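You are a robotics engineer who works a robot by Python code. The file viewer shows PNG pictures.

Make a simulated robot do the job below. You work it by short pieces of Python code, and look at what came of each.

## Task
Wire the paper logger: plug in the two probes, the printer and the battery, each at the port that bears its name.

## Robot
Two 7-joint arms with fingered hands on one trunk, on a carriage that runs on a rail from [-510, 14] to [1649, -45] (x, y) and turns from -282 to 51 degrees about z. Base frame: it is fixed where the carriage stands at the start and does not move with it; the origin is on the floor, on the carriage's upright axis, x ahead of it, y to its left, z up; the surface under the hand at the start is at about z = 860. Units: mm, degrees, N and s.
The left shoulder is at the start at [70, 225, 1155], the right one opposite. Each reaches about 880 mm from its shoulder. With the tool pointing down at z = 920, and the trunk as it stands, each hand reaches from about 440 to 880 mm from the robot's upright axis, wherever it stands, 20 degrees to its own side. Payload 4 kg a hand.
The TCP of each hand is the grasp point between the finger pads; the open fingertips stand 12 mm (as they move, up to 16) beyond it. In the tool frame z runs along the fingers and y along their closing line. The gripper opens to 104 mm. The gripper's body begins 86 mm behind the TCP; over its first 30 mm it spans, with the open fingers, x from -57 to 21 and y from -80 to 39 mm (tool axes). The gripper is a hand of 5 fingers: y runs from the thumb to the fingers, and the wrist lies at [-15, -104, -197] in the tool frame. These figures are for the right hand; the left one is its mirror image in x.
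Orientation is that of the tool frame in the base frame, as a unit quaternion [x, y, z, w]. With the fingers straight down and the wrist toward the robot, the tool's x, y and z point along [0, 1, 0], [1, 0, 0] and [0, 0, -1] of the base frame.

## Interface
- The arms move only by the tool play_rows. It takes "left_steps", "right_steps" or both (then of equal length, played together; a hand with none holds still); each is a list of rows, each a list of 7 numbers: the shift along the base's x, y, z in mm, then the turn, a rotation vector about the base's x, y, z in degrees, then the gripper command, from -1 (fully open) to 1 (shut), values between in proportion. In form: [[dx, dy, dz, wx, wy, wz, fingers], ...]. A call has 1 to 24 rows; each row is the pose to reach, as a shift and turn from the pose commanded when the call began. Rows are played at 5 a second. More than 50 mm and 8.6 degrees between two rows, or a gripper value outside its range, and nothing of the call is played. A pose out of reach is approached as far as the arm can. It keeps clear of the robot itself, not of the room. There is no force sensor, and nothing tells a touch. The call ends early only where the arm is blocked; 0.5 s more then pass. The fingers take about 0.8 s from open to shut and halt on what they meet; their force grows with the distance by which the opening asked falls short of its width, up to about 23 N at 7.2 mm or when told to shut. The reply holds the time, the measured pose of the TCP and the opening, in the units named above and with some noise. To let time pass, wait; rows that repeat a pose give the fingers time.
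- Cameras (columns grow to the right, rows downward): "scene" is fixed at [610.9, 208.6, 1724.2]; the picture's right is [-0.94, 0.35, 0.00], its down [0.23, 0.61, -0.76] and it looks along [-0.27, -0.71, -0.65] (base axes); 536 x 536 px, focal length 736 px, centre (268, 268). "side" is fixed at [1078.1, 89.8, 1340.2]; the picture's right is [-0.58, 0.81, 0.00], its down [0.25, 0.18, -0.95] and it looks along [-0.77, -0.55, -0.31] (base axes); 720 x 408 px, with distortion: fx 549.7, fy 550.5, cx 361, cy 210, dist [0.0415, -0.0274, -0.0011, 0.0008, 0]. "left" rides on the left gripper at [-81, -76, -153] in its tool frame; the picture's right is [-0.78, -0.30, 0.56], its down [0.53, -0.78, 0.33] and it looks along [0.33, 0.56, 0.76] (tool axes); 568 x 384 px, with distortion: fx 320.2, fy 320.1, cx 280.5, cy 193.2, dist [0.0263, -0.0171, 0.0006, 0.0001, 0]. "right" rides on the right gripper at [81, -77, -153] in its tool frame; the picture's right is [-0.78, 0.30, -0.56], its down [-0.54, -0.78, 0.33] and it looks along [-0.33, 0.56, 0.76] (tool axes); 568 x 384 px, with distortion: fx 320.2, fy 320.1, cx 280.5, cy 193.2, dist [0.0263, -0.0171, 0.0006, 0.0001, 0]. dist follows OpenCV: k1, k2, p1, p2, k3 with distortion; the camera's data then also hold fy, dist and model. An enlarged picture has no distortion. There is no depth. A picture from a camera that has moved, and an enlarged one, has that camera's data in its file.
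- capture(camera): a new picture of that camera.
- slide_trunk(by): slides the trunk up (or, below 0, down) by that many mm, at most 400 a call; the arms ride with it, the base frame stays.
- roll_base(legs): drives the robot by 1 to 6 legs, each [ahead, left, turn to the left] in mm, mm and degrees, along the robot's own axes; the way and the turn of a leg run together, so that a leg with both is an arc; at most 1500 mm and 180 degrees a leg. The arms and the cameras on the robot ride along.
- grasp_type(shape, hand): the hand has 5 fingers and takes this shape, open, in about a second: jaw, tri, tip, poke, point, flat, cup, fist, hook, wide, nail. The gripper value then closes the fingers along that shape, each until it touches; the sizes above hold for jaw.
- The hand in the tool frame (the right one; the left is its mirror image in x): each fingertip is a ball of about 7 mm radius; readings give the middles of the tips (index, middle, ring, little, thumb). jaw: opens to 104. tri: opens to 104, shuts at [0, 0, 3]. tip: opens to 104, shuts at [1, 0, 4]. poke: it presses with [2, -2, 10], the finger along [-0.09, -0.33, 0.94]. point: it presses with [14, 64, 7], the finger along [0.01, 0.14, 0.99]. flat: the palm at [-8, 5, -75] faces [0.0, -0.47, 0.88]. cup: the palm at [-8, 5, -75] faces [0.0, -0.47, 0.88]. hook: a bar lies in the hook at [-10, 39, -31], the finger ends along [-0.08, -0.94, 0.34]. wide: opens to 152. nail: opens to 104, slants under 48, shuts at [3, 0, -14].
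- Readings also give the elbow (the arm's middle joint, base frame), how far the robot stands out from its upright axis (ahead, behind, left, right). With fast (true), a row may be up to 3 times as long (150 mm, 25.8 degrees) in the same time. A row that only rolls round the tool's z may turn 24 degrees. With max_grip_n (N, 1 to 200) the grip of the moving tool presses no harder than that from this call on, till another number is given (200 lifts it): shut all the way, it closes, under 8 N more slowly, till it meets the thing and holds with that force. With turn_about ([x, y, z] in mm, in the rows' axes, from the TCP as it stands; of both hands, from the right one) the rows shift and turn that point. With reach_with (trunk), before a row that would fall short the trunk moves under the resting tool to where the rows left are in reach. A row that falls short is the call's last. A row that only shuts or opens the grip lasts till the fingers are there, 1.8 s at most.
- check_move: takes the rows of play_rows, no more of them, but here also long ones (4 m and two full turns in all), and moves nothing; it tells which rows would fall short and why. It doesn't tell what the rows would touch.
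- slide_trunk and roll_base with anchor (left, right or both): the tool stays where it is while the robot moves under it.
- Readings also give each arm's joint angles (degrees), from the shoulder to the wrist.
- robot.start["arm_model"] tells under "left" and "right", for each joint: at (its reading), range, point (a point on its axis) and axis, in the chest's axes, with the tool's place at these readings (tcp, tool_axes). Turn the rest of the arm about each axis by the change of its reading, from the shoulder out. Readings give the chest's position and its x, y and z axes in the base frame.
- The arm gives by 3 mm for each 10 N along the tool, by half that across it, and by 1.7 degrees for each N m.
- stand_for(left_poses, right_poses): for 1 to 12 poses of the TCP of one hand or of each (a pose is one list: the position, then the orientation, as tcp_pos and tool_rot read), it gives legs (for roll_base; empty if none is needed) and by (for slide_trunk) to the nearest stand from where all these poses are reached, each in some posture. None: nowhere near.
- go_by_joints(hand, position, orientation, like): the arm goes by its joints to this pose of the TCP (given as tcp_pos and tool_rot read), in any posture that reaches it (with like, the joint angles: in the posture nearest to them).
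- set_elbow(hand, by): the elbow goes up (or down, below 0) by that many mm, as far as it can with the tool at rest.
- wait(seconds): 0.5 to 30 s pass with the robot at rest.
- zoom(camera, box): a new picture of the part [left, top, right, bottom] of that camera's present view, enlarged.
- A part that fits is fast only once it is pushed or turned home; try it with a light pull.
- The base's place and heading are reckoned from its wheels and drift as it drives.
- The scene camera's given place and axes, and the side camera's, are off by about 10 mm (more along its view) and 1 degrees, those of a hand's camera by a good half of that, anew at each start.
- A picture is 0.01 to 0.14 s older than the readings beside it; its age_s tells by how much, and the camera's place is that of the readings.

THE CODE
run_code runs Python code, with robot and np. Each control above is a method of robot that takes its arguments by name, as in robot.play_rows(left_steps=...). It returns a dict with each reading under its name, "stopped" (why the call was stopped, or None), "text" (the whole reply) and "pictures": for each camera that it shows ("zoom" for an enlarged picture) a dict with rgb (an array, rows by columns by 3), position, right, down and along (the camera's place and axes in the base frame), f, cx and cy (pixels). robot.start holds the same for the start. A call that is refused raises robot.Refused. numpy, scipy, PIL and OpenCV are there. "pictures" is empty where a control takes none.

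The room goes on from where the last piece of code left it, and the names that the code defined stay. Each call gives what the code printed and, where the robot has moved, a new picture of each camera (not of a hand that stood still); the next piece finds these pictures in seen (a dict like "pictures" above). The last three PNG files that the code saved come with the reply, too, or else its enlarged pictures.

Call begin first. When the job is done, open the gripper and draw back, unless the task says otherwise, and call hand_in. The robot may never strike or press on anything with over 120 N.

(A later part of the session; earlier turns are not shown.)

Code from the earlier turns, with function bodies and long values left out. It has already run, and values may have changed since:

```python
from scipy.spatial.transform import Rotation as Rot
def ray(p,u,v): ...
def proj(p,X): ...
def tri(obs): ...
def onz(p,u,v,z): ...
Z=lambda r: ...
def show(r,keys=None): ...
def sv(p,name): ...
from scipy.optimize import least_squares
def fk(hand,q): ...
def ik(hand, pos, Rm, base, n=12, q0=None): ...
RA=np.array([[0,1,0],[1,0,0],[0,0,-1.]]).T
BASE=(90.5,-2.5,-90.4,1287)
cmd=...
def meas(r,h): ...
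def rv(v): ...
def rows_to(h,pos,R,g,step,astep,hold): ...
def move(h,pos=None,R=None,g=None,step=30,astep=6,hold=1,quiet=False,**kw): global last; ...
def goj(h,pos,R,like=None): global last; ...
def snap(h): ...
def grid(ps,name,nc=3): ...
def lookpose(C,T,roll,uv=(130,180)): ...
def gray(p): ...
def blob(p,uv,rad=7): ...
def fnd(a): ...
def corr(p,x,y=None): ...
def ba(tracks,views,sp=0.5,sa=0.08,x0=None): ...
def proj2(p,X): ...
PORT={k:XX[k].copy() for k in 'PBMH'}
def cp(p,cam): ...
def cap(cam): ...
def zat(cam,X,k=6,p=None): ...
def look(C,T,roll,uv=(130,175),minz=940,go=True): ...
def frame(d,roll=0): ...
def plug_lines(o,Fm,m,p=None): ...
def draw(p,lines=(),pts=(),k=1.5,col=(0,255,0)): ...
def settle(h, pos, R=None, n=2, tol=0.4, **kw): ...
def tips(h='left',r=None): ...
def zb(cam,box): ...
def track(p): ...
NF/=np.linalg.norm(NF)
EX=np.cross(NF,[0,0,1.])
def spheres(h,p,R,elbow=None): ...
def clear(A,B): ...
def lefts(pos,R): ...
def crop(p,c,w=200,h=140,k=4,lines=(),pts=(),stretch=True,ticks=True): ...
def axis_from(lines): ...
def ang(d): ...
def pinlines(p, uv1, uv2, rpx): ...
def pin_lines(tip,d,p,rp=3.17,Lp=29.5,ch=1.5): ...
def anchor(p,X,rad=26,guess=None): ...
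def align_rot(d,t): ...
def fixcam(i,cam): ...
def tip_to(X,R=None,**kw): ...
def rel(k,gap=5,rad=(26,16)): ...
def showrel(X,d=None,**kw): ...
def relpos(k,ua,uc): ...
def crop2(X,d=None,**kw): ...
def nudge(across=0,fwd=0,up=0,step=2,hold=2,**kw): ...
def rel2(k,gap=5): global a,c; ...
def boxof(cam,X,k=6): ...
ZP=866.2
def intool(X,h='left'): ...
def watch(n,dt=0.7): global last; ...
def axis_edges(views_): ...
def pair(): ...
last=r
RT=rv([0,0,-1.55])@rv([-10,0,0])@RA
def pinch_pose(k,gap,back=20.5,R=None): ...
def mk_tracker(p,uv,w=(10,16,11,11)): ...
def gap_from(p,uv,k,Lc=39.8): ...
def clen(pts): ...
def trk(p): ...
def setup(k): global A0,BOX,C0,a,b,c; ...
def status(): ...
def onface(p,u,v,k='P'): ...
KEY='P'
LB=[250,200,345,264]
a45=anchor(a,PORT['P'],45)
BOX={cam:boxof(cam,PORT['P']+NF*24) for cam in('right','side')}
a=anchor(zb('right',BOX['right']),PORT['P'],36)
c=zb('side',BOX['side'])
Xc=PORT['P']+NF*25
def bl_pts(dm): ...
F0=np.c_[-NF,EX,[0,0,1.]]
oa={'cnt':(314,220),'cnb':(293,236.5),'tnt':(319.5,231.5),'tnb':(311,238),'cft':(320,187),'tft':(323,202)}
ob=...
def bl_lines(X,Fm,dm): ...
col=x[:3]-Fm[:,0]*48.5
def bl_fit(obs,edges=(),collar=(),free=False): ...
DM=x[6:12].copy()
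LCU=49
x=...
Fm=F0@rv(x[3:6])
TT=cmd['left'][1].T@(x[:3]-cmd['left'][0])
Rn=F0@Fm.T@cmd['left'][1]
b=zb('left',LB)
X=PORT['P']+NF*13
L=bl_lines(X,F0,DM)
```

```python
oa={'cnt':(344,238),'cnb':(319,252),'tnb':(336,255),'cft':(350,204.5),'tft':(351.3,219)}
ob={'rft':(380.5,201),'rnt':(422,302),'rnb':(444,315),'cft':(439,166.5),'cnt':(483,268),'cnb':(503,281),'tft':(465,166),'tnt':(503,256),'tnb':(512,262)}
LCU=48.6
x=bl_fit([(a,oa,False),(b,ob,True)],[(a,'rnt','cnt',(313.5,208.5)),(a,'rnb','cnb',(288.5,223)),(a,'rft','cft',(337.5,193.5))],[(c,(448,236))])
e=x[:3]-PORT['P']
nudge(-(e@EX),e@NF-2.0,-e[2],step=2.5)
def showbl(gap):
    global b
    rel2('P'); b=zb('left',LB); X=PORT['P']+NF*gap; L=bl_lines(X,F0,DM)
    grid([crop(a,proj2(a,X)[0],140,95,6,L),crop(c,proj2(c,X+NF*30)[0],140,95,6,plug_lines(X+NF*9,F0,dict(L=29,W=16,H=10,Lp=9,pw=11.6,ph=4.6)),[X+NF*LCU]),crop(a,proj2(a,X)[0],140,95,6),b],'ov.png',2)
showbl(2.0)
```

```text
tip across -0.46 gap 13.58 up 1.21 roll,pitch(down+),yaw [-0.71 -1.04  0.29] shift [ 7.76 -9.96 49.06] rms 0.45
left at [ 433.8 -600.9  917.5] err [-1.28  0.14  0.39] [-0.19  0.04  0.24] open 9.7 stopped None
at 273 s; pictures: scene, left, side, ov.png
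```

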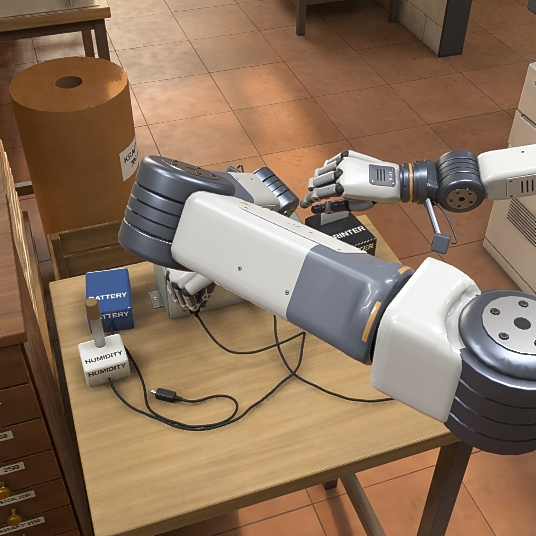

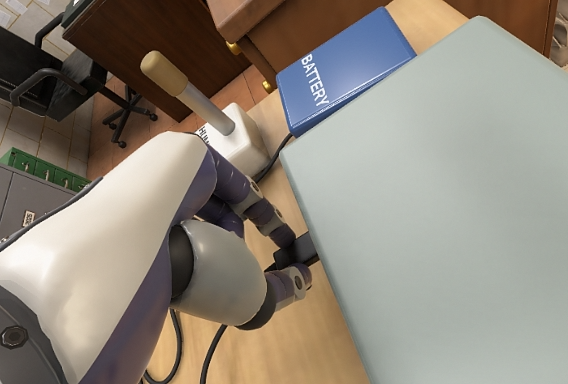

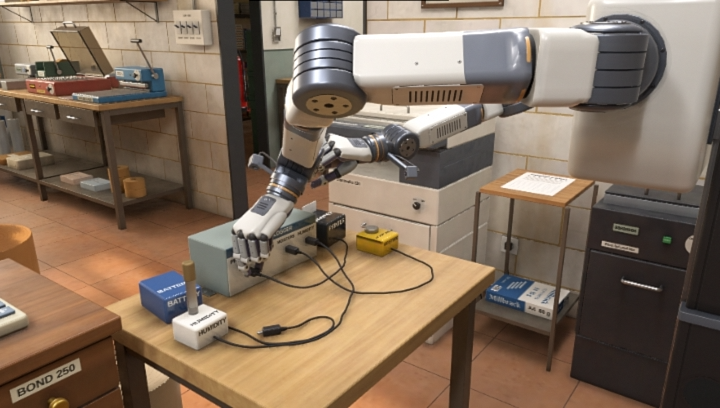

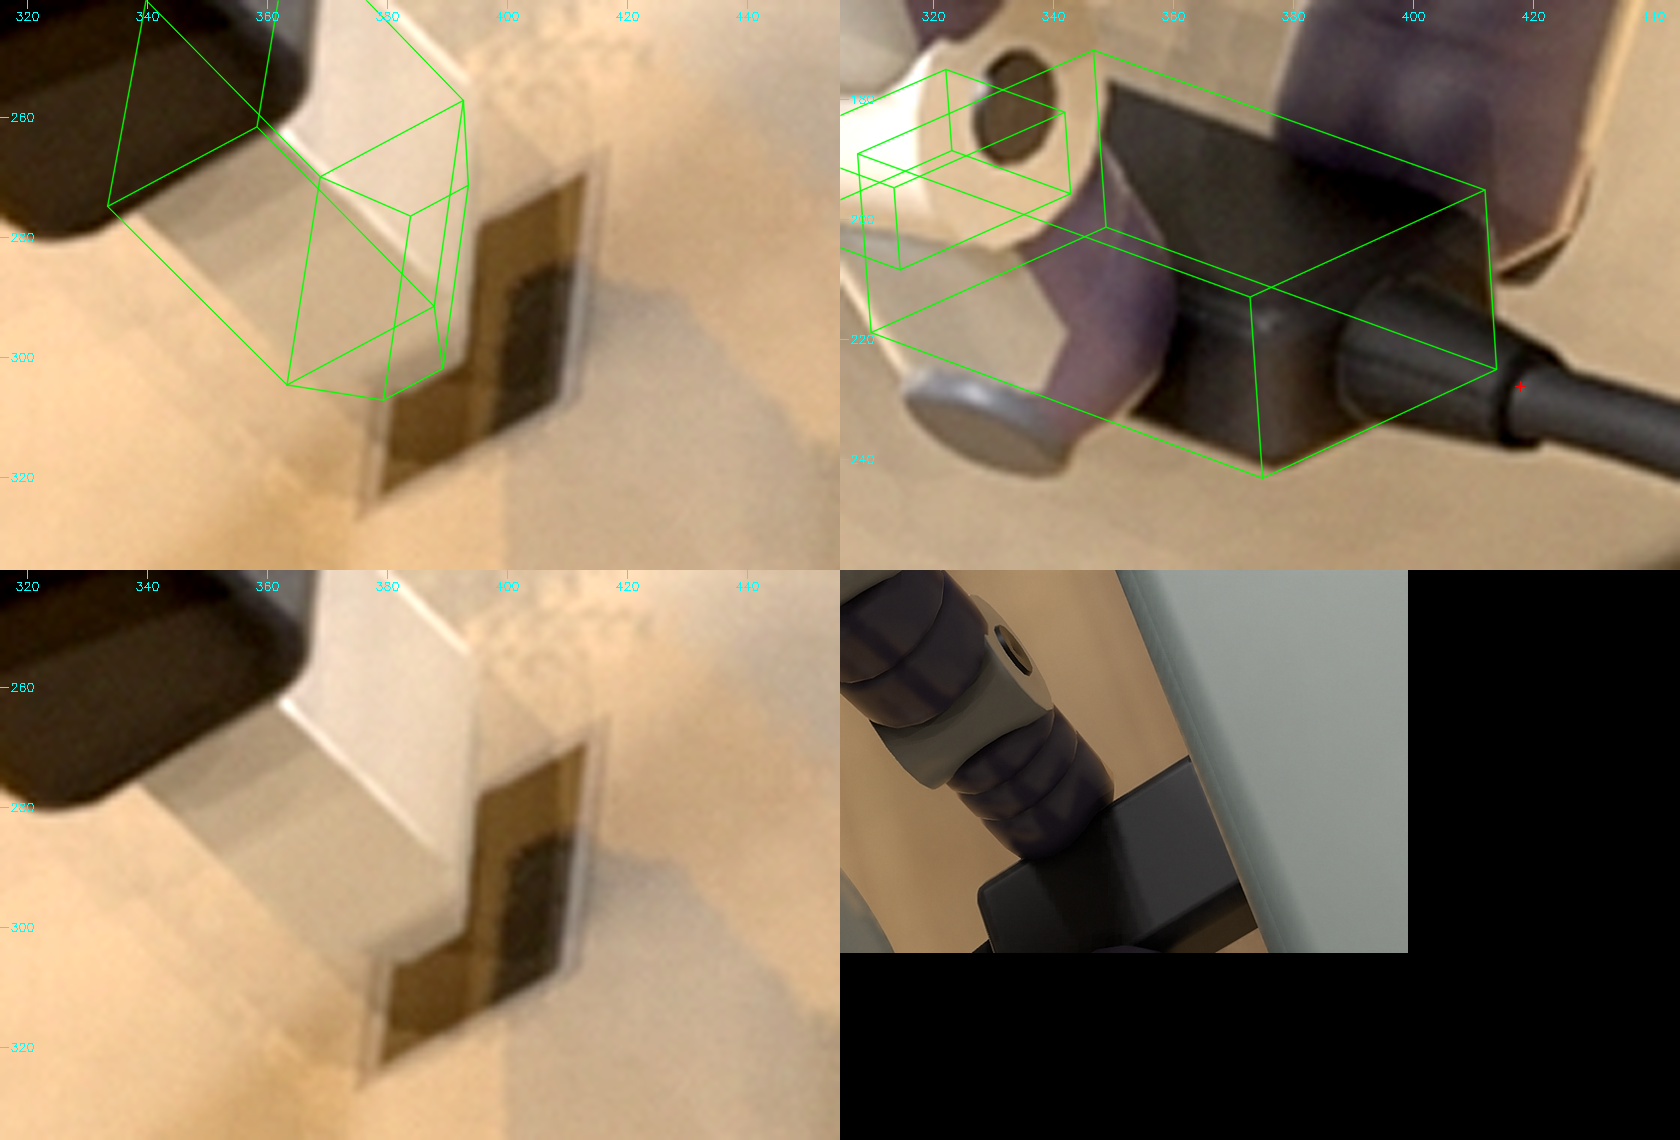

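```python
def pairP():
    rel2('P')
    return np.vstack([crop(a,proj2(a,PORT[KEY])[0]+[-22,-15],130,100,3,ticks=False),crop(c,proj2(c,PORT[KEY]+NF*35)[0],130,80,3,ticks=False)])
seq=[]
nudge(0,1.4,-0.3,hold=1); seq.append(pairP())
for i in range(3):
    nudge(0,0.8,0,hold=1); seq.append(pairP()); print(np.array(last['left_fingertips'])[[0,4]].ravel())
grid(seq,'ov.png',4)
```

```text
left at [ 434.6 -602.5  916.6] err [-0.44 -0.06 -0.21] [-0.19  0.04  0.24] open 9.7 stopped None
left at [ 433.8 -604.9  915.4] err [-1.22 -1.66 -1.41] [-0.19  0.04  0.24] open 9.7 stopped None
[ -1.   10.7   4.8  -1.3 -15.7   2.8]
left at [ 433.5 -602.7  916.3] err [-1.5   1.34 -0.51] [-0.19  0.04  0.24] open 9.7 stopped None
[ -1.   10.7   4.8  -1.3 -15.7   2.8]
left at [ 435.  -604.5  917. ] err [0.02 0.34 0.19] [-0.19  0.04  0.24] open 9.7 stopped None
[ -1.   10.7   4.8  -1.3 -15.7   2.8]
at 275 s; pictures: scene, side, ov.png
```

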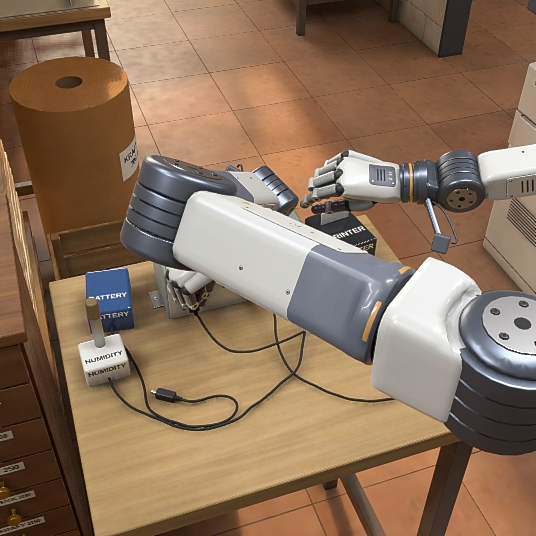

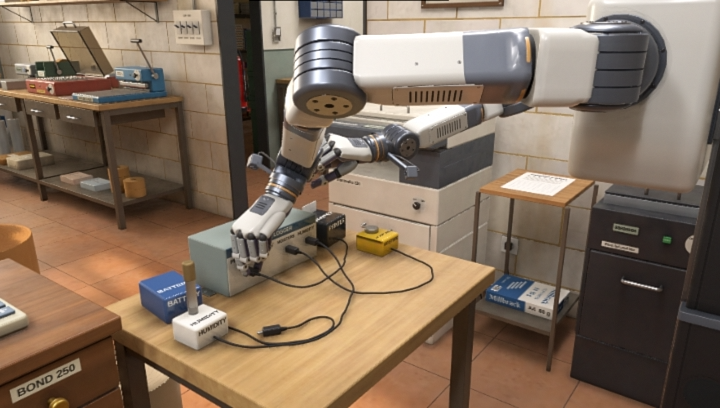

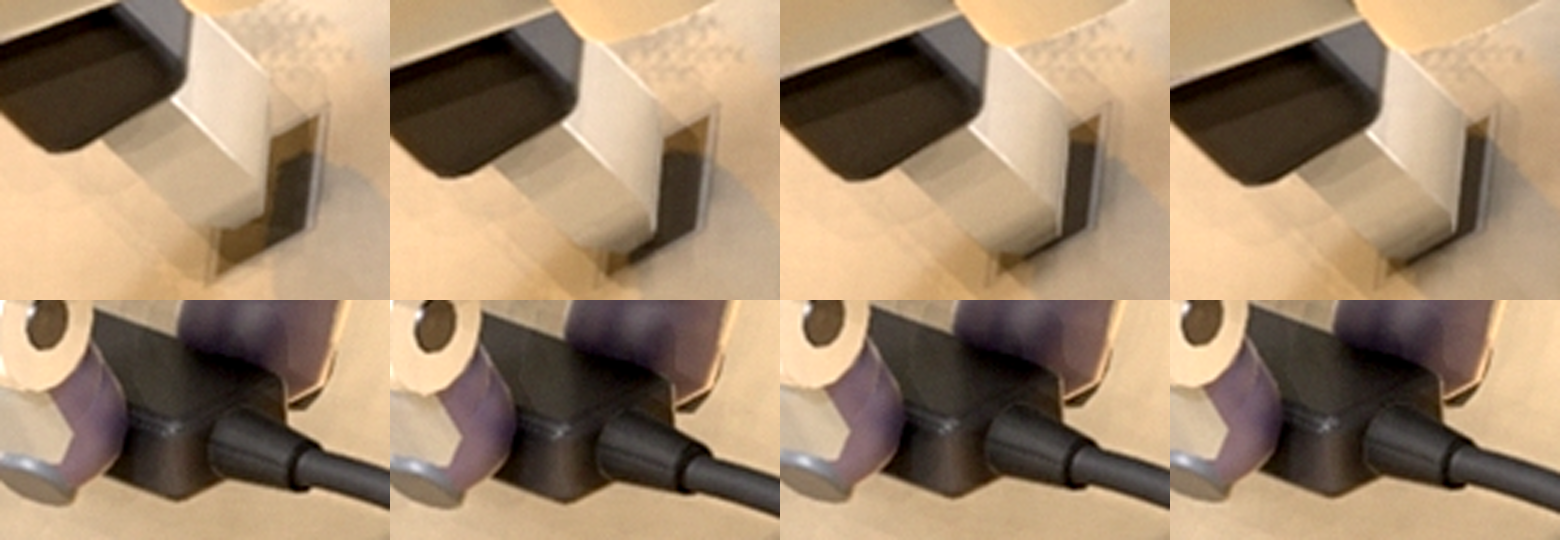

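```python
seq=[]
for i in range(4):
    nudge(0,1.0,0.3 if i==0 else 0,hold=1); seq.append(pairP()); print(np.array(last['left_fingertips'])[[0,4]].ravel())
grid(seq,'ov.png',4)
```

```text
left at [ 433.9 -603.6  916.3] err [-1.05  2.24 -0.81] [-0.19  0.04  0.24] open 9.7 stopped None
[ -1.   10.7   4.8  -1.3 -15.7   2.8]
left at [ 435.2 -605.1  917.3] err [0.28 1.74 0.19] [-0.19  0.04  0.24] open 8.7 stopped None
[ -1.   10.7   4.8   0.  -14.4   3.6]
left at [ 434.3 -607.4  917.2] err [-0.6   0.44  0.09] [-0.03  0.04  0.33] open 8.1 stopped None
[ -0.7  10.8   3.7   0.  -14.4   3.6]
left at [ 434.7 -606.7  917.6] err [-0.17  2.14  0.49] [-0.03  0.04  0.33] open 7.8 stopped None
[ -0.7  10.8   3.7   0.  -14.4   3.6]
at 278 s; pictures: scene, side, ov.png
```

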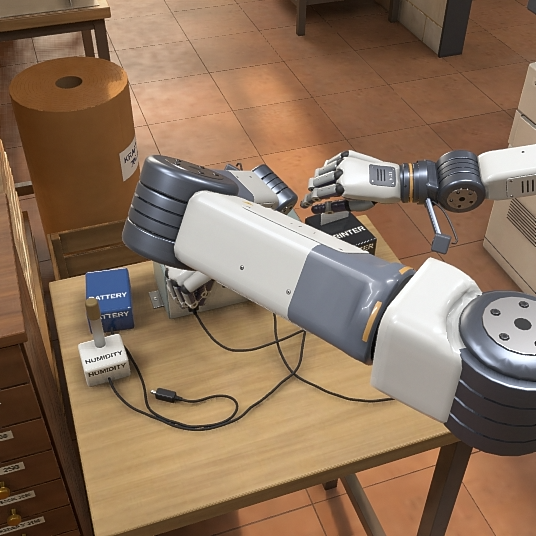

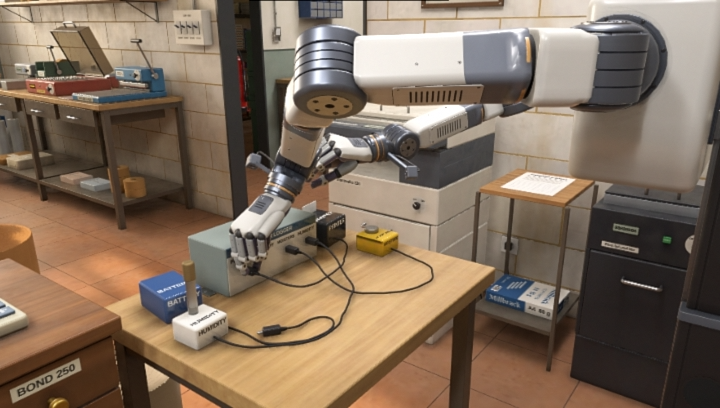

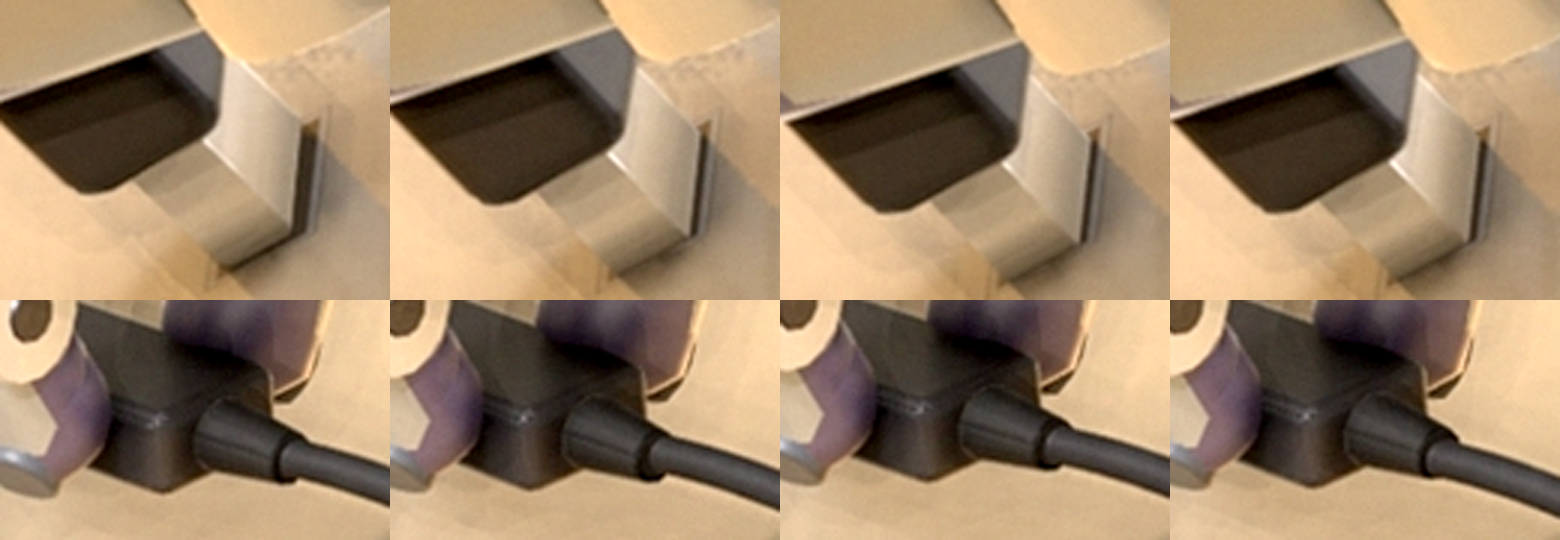

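```python
seq=[]
for i in range(4):
    nudge(0.5 if i==0 else 0,1.4,0,step=0.8,hold=1); seq.append(pairP()); print(np.array(last['left_fingertips'])[[0,4]].ravel())
grid(seq,'ov.png',4)
```

```text
left at [ 434.9 -606.9  917.8] err [-0.43  3.35  0.69] [-0.03  0.04  0.25] open 8.0 stopped None
[ -0.7  10.8   3.7   0.  -14.4   3.6]
left at [ 434.8 -607.1  918.5] err [-0.5   4.55  1.39] [0.06 0.11 0.08] open 7.9 stopped None
[ -0.7  10.8   3.7   0.  -14.4   3.6]
left at [ 436.2 -609.5  917.8] err [0.94 3.55 0.69] [0.06 0.11 0.08] open 7.9 stopped None
[ -0.7  10.8   3.7   1.3 -15.7   2.2]
left at [ 435.1 -610.1  916.6] err [-0.12  4.35 -0.51] [0.13 0.03 0.09] open 7.9 stopped None
[ -0.7  10.8   3.7   1.3 -15.7   2.2]
at 281 s; pictures: scene, side, ov.png
```

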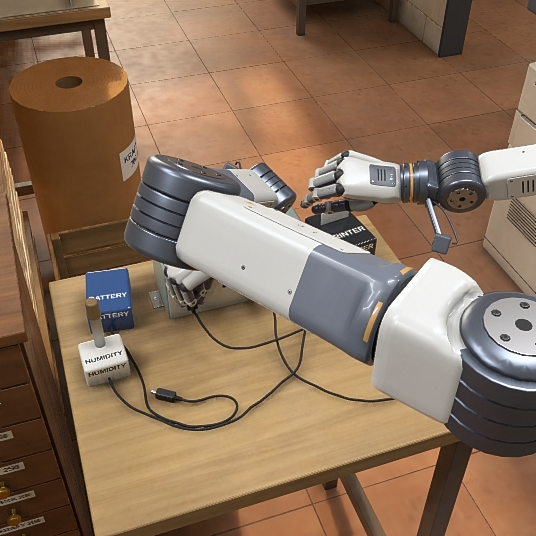

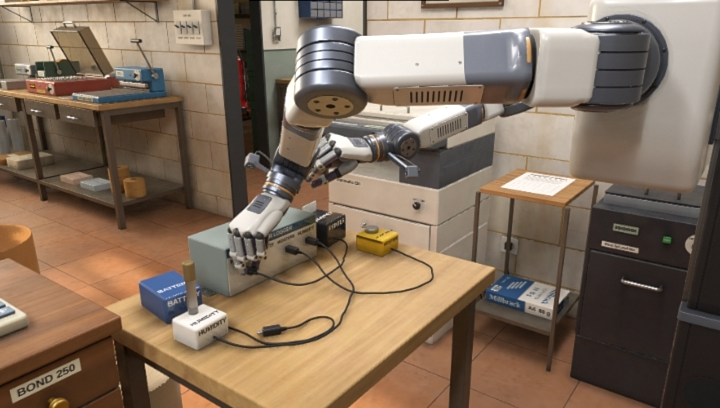

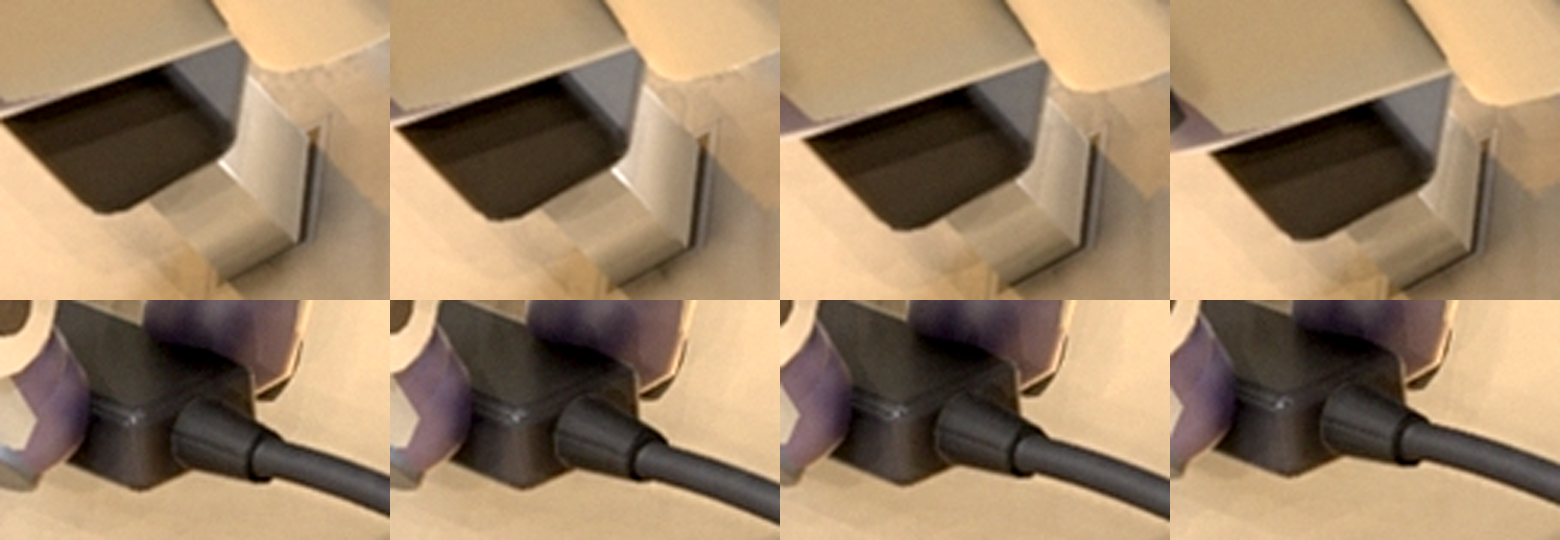

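```python
seq=[]
for i in range(4):
    nudge(0,1.4,-0.6 if i==0 else 0,step=0.8,hold=1); seq.append(pairP()); print(np.array(last['left_fingertips'])[[0,4]].ravel())
grid(seq,'ov.png',4)
```

```text
left at [ 435.2 -610.8  916.3] err [ 0.02  5.05 -0.21] [0.3  0.03 0.17] open 7.9 stopped None
[ -0.7  10.8   3.7   1.3 -15.7   2.2]
left at [ 434.  -614.   917.4] err [-1.14  3.25  0.89] [0.21 0.11 0.25] open 7.9 stopped None
[ -0.7  10.8   3.7  -0.2 -14.9   3.6]
left at [ 434.4 -613.9  917.5] err [-0.71  4.75  0.99] [0.21 0.11 0.25] open 7.5 stopped None
[ -0.7  10.8   3.7  -0.2 -14.9   3.6]
left at [ 434.4 -614.2  917.5] err [-0.67  5.85  0.99] [0.21 0.11 0.25] open 7.2 stopped None
[ -0.7  10.8   3.7  -0.2 -14.9   3.6]
at 284 s; pictures: scene, left, side, ov.png
```

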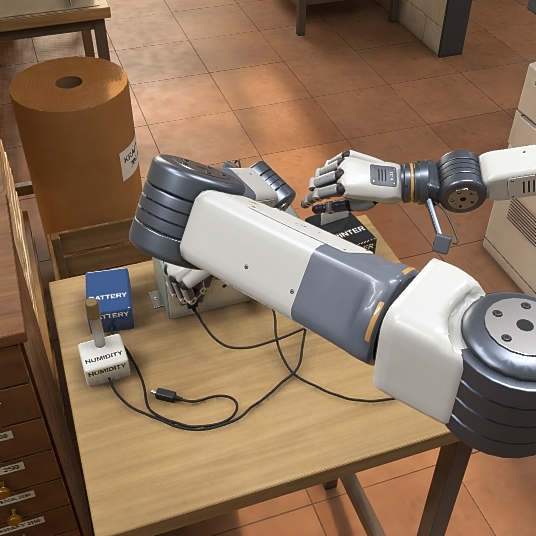

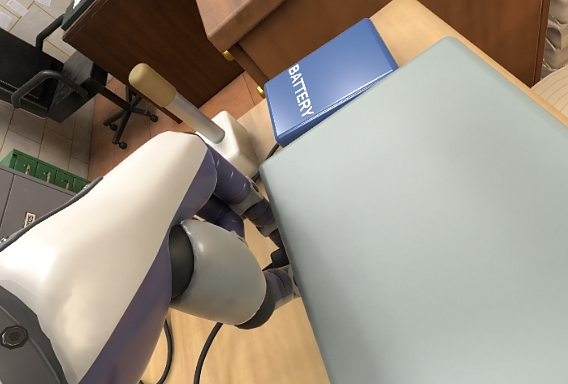

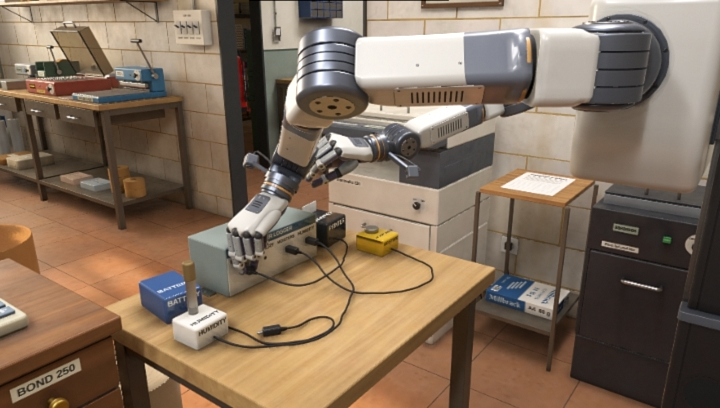

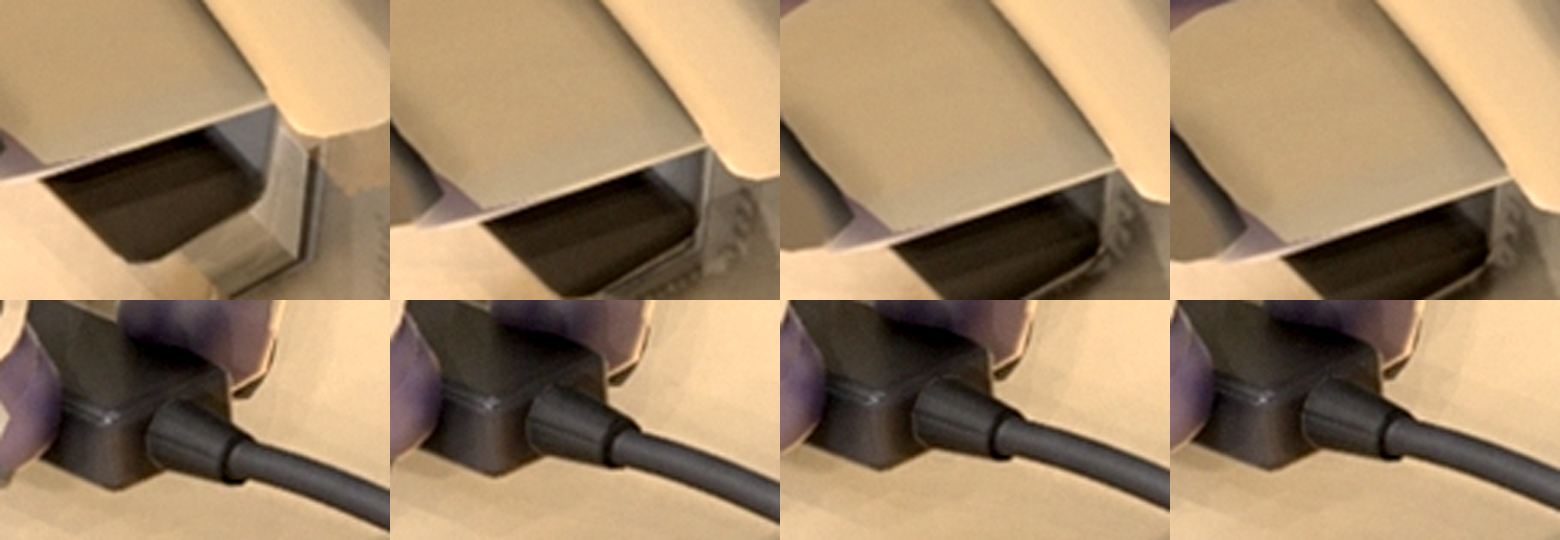

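```python
seq=[]
nudge(0,2.2,-0.3,step=1,hold=1); seq.append(pairP())
nudge(0,-8.0,0,step=2,hold=1); seq.append(pairP())
nudge(0,-2.3,0,step=1,hold=1); seq.append(pairP())
nudge(0,2.3,0,step=1.5,hold=1)
move('left',g=0.42,hold=3); seq.append(pairP())
nudge(0,-6,30,step=8,hold=0,quiet=True)
move('left',PORT['P']+NF*70+[0,0,75],RT,step=15,hold=1); rel2('P')
bP=zat('left',PORT['P']+NF*12,5)
grid(seq,'seq.png',4)
grid([a,c,bP],'ov.png',2)
```

```text
left at [ 434.6 -615.   917. ] err [-0.41  7.24  0.79] [0.46 0.03 0.26] open 7.2 stopped None
left at [ 434.1 -612.8  916.8] err [-1.12  1.45  0.59] [ 0.06  0.11 -0.08] open 7.1 stopped None
left at [ 434.6 -612.2  916.4] err [-0.69 -0.25  0.19] [-0.1   0.11 -0.24] open 7.1 stopped None
left at [ 434.6 -612.5  916.2] err [-0.62  1.75 -0.01] [ 0.06  0.11 -0.08] open 7.2 stopped None
left at [ 434.9 -613.3  916.5] err [-0.32  0.95  0.29] [0.06 0.11 0.08] open 31.7 stopped None
left at [ 435.  -560.   983.7] err [ 0.97  0.47 -0.6 ] [ 0.1   0.17 -0.17] open 31.7 stopped None
at 292 s; pictures: scene, left, side, seq.png, ov.png
```

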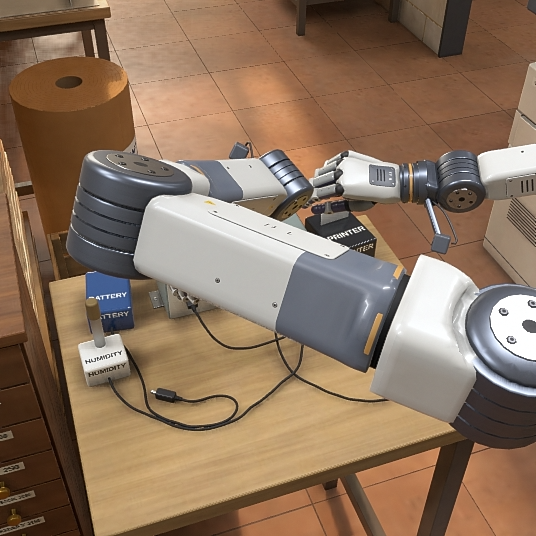

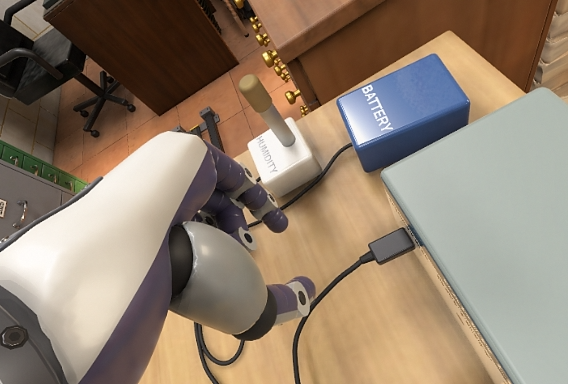

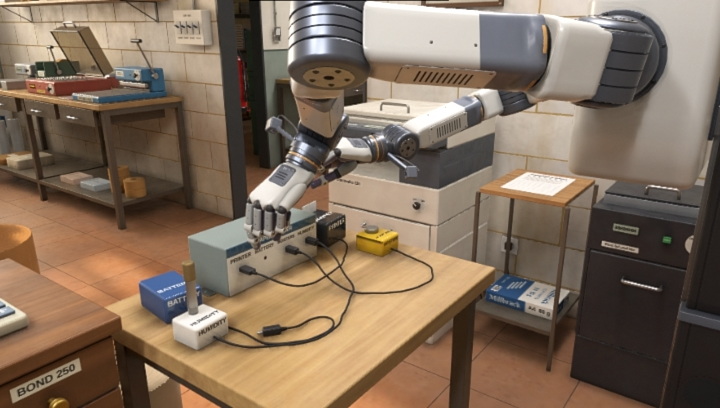

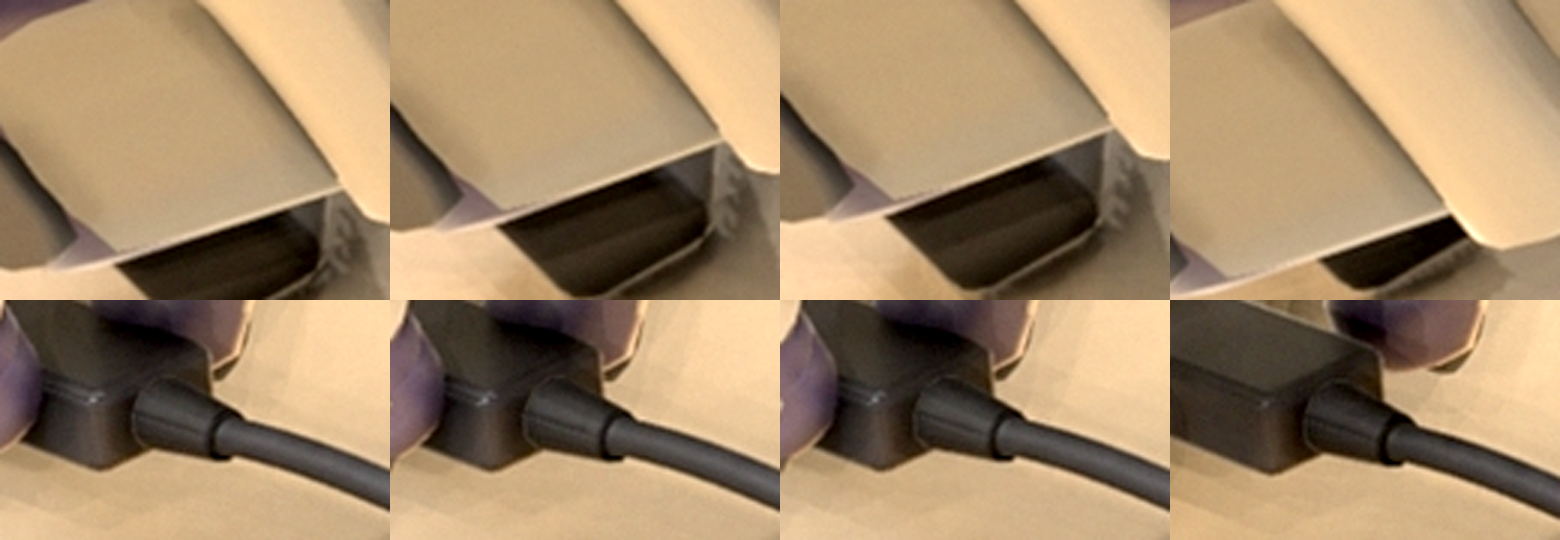

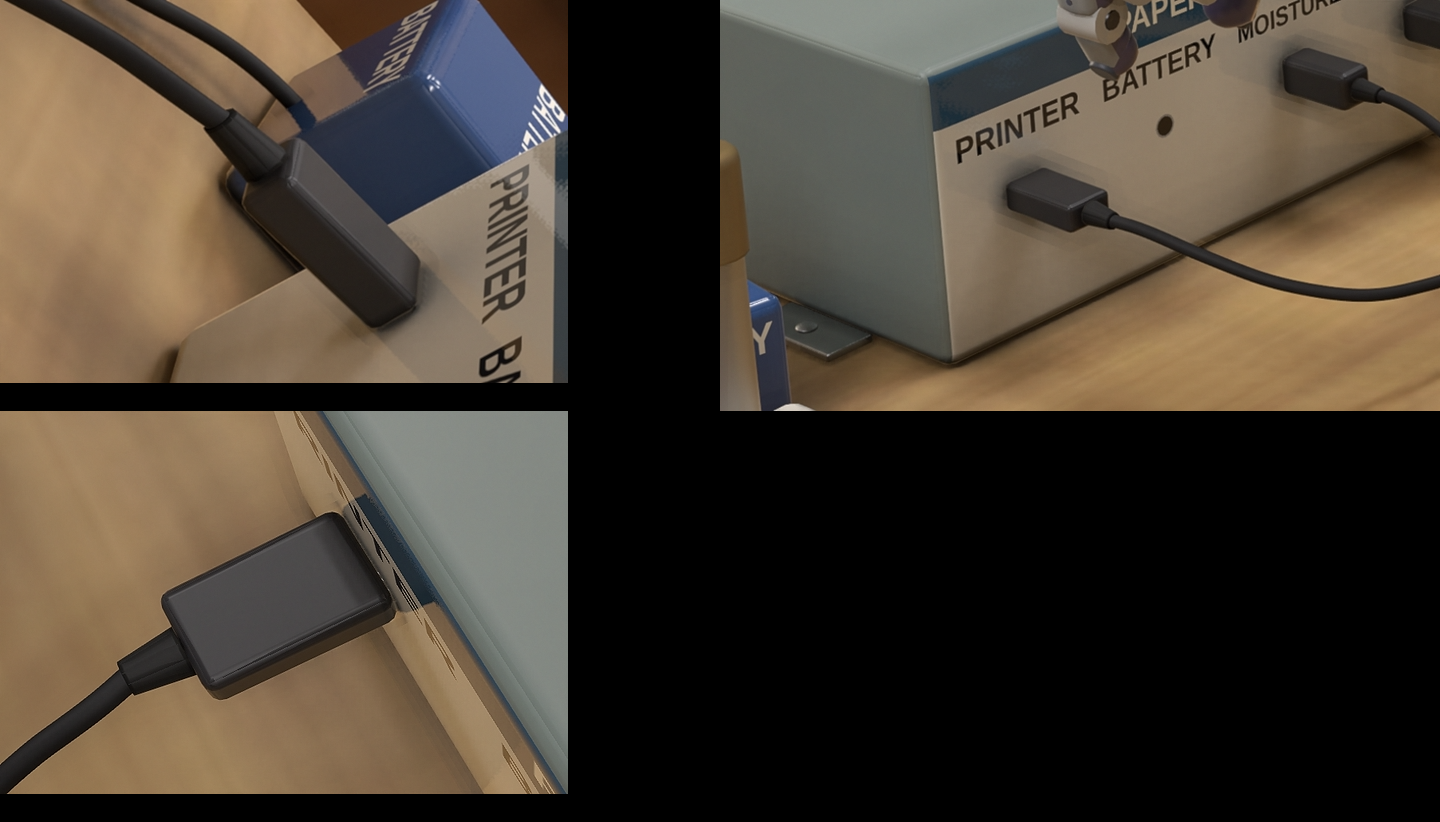

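```python
KEY='B'
sc=cp(seen['scene'],'scene'); U=onz(sc,165,396,866); U2=onz(sc,153,391,866); print(U,U2)
zs=zb('scene',[110,340,260,460])
yaw=np.degrees(np.arctan2((U2-U)[0],-(U2-U)[1])); print(yaw)
RG=rv([0,0,45])@rv([-10,0,0])@RA
o=ik('left',U+[0,0,5],RG,BASE,n=1,q0=np.array(last['left_joint angles'])); print(o[0][1].round(0),o[0][2].round(0))
S=spheres('left',U+[0,0,90],RG); print([(c_.round(0),r) for c_,r in S], clear(S,spheres('right',*cmd['right'])))
sv(zs,'a.png')
```

```text
[ 513.22 -479.34  866.  ] [ 527.29 -494.5   866.  ]
42.87494068436528
[  79.   51. -113.   87. -107.   95.    1.] [ 564. -300. 1235.]
[(array([ 513., -479.,  961.]), 22), (array([ 506., -465.,  999.]), 42), (array([ 479., -466., 1047.]), 48), (array([ 447., -491., 1086.]), 45), (array([ 405., -518., 1147.]), 62), (array([ 496., -571., 1121.]), 32), (array([ 457., -544., 1125.]), 25)] 133.79509137159937
at 292 s; pictures: a.png
```

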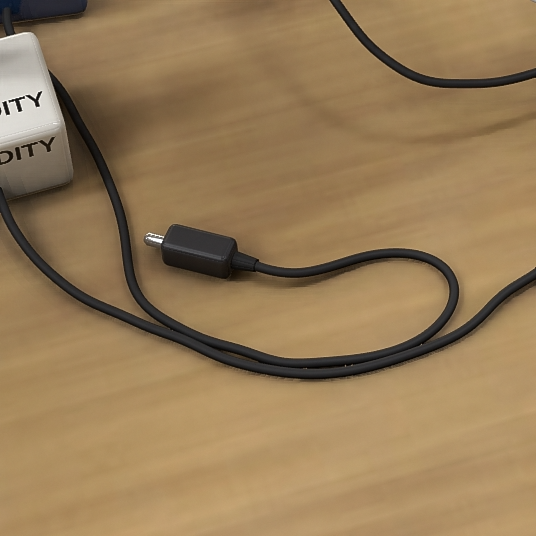

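```python
move('left',[470,-500,1000],step=20,hold=0,quiet=True)
move('left',[510,-474,935],RG,g=0.45,step=15,hold=2)
b=zat('left',U,4.5); c=zat('side',U,6)
grid([crop(b,(284,191),560,380,1.5),crop(c,proj2(c,U)[0],280,190,3)],'ov.png',2)
```

```text
left at [ 509.9 -472.6  935.6] err [-0.1  1.4  0.6] [-0.09 -0.02  0.  ] open 28.4 stopped None
at 296 s; pictures: scene, left, side, ov.png
```

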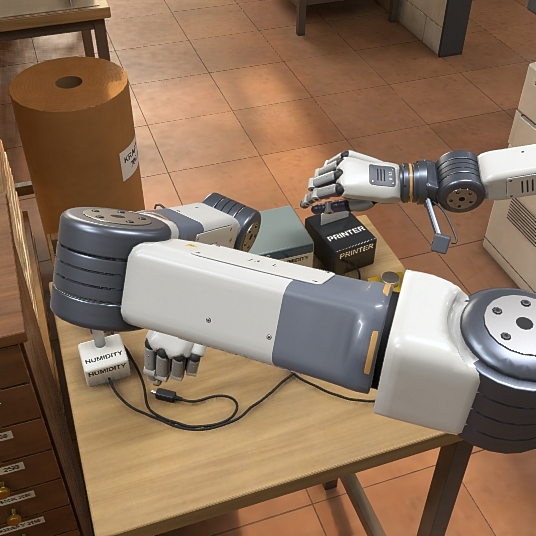

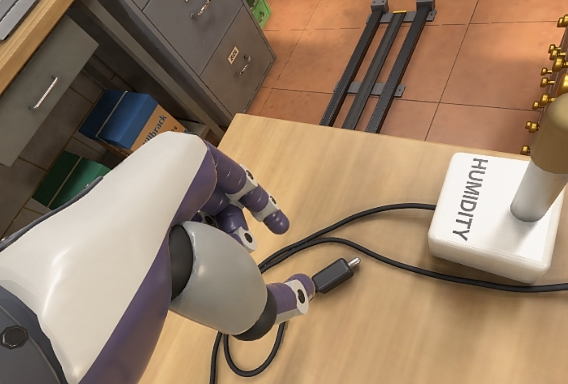

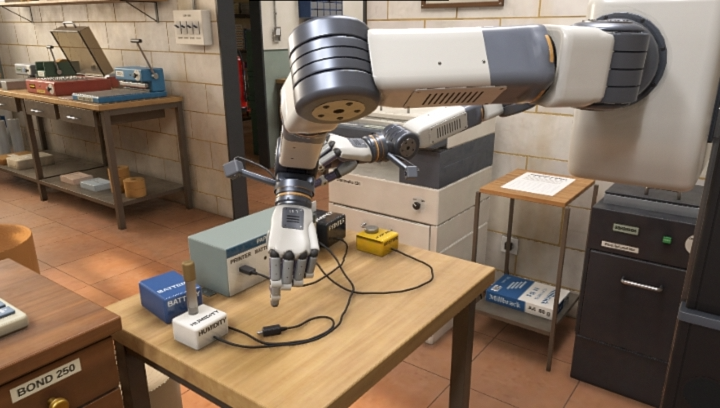

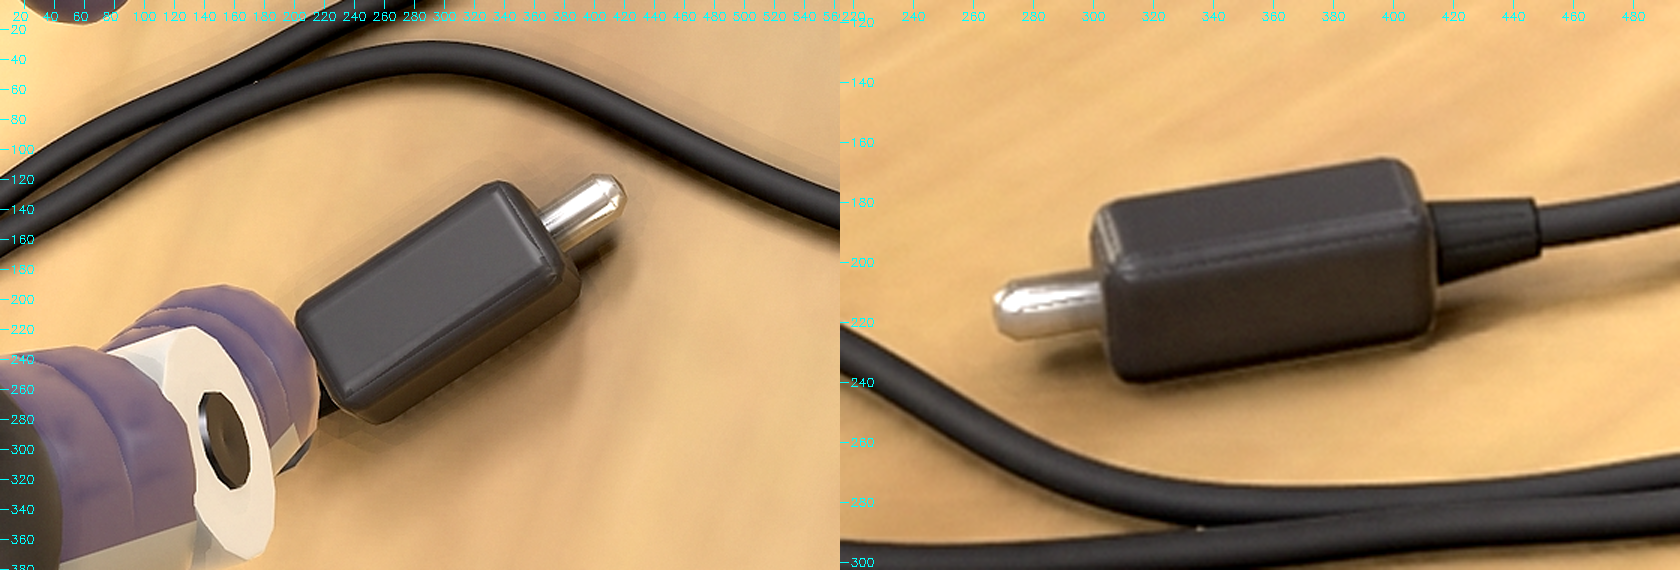

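```python
dr=np.array(last['left_tcp_pos'])-cmd['left'][0]
tp,bs=[onz(b,*uv,ZP+dr[2])-dr for uv in[(416,126),(367,158)]]; print(tp,bs,np.linalg.norm(tp-bs))
e1=onz(b,364,186,872)-onz(b,232,262,872); e2=onz(b,326,124,872)-onz(b,207,202,872); e3=onz(c,268,215,ZP)-onz(c,448,187,ZP)
print([round(np.degrees(np.arctan2(e[0],-e[1])),1) for e in(e1,e2,e3)], np.linalg.norm(e3), tri([(b,416,126),(c,268,215)]))
print('pin dia',np.linalg.norm(onz(b,378,136,ZP)-onz(b,393,160,ZP)))
yaw=np.mean([np.degrees(np.arctan2(e[0],-e[1])) for e in(e1,e2,e3)]); d=np.array([np.sin(np.radians(yaw)),-np.cos(np.radians(yaw)),0])
RG=rv([0,0,yaw])@rv([-13,0,0])@RA
gp=bs-d*18.0; gp[2]=871.0; print(gp,yaw)
move('left',gp+[0,0,25],RG,step=12,hold=1,quiet=True)
move('left',gp,step=5,hold=2)
b0=zb('left',[200,160,390,288]); c=zat('side',gp,6)
grid([b0,c],'ov.png',2)
```

```text
[ 530.92 -498.27  866.2 ] [ 523.24 -492.49  866.2 ] 9.609481625288266
[np.float64(50.0), np.float64(52.9), np.float64(52.4)] 48.93601868968339 (array([ 530.43, -496.33,  866.38]), [0.6, 0.6])
pin dia 4.684886629078462
[ 509.11 -481.35  871.  ] 51.75042049284688
left at [ 510.7 -480.8  871.5] err [1.59 0.55 0.5 ] [-0.17 -0.2  -0.08] open 28.5 stopped None
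at 299 s; pictures: scene, left, side, ov.png
```

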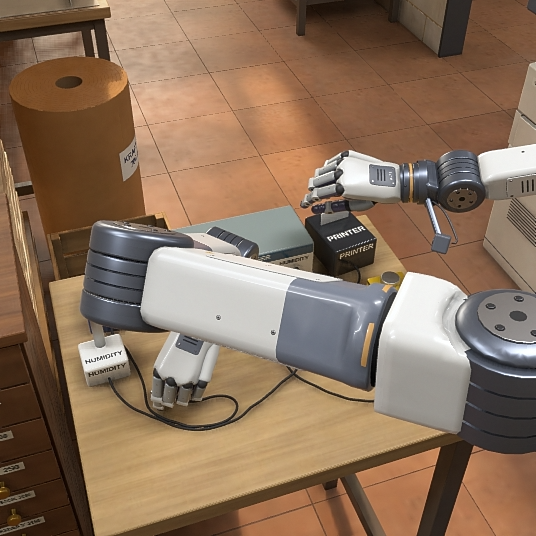

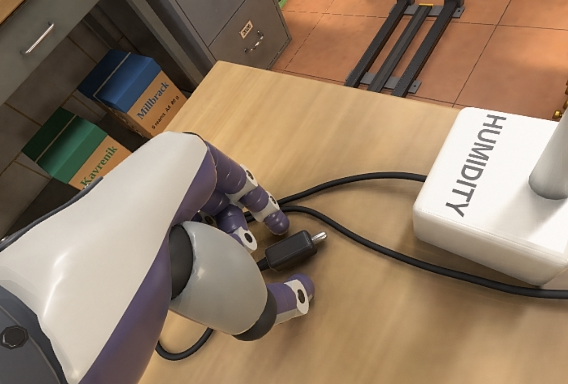

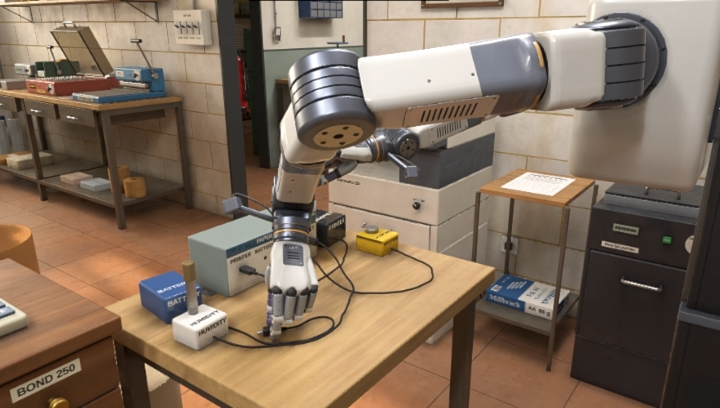

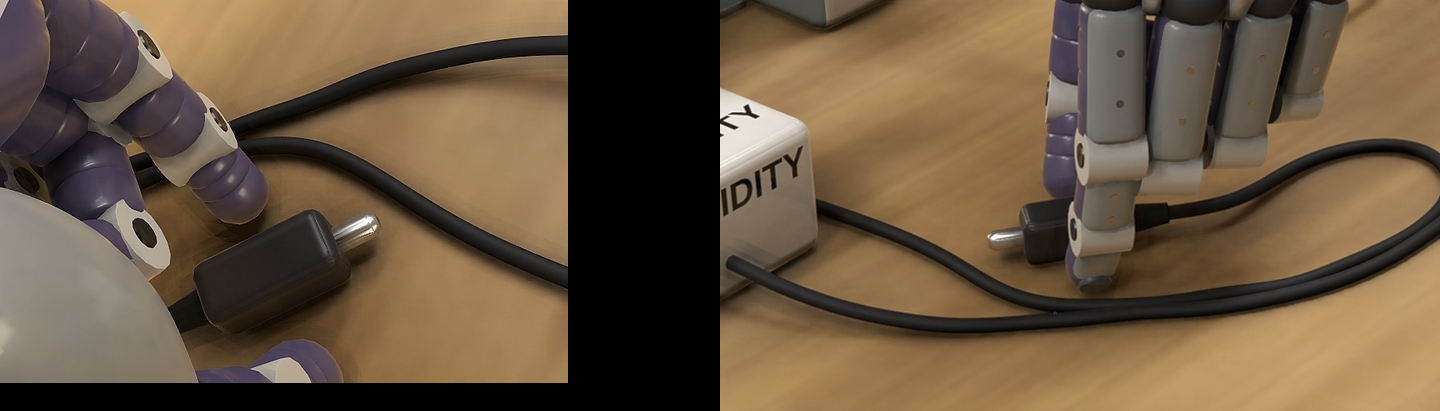

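```python
zr=last['left_tcp_pos'][2]-cmd['left'][0][2]
bt=intool(onz(b0,337,241,ZP+zr)); print('base in tool',bt)
move('left',cmd['left'][0]+RG[:,1]*1.5-d*1.5,hold=1,quiet=True)
move('left',g=1.0,hold=5,max_grip_n=200); print(last['left_fingertips'])
b1=zb('left',[200,160,390,288])
move('left',cmd['left'][0]+[0,0,35],step=8,hold=0,quiet=True)
p,R=lookpose(np.array([60,-455,1035.]),(372,-620,909),-60,(100,160)); S=spheres('right',p,R)
RB=rv([0,0,-1.55])@rv([-13,0,0])@RA
print([round(clear(S,lefts(PORT['B']+NF*gap+[0,0,5],RB))) for gap in(100,60,17)])
look((60,-455,1035),(372,-620,909),-60,uv=(100,160),minz=960)
move('left',[440,-490,950],rv([0,0,20])@rv([-13,0,0])@RA,step=12,astep=4,hold=0,quiet=True)
move('left',[377,-545,940],RB,step=12,astep=4,hold=0,quiet=True)
move('left',PORT['B']+NF*(28+18)+[1.5,0,5],RB,step=10,hold=3)
b2=zb('left',[200,160,390,288])
BOX={cam:boxof(cam,PORT['B']+NF*22) for cam in('right','side')}
a=anchor(zb('right',BOX['right']),PORT['B'],26); c=zb('side',BOX['side']); b=zb('left',LB); A0,C0=a,c
grid([b1,b2,a,c],'ov.png',2)
```

```text
base in tool [-16.45   0.51   8.81]
left at [ 509.2 -478.8  871.8] err [0.34 0.44 0.8 ] [-0.17 -0.2  -0.08] open 12.3 stopped None
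[[-1.3, 12.3, 2.8], [7.9, -3.0, -57.4], [24.9, -6.0, -64.0], [37.4, -5.8, -69.7], [-0.1, -10.3, 1.6]]
[82, 57, 38]
tcp [ 164. -613. 1029.] minz 968.0 wrist [ -23. -505. 1086.] [ 58.  30. -80.  91.  32.   1.   4.]
right at [ 162.7 -612.4 1030.3] err [-1.41  0.81  0.83] [0.01 0.05 0.03] open 8.4 stopped None
left at [ 373.4 -582.6  917. ] err [-1.87  0.23  2.65] [ 0.08 -0.27 -0.13] open 12.3 stopped None
right hole at [383.82 278.05] shift [ 7.33 -4.59]
at 312 s; pictures: scene, right, left, side, ov.png
```

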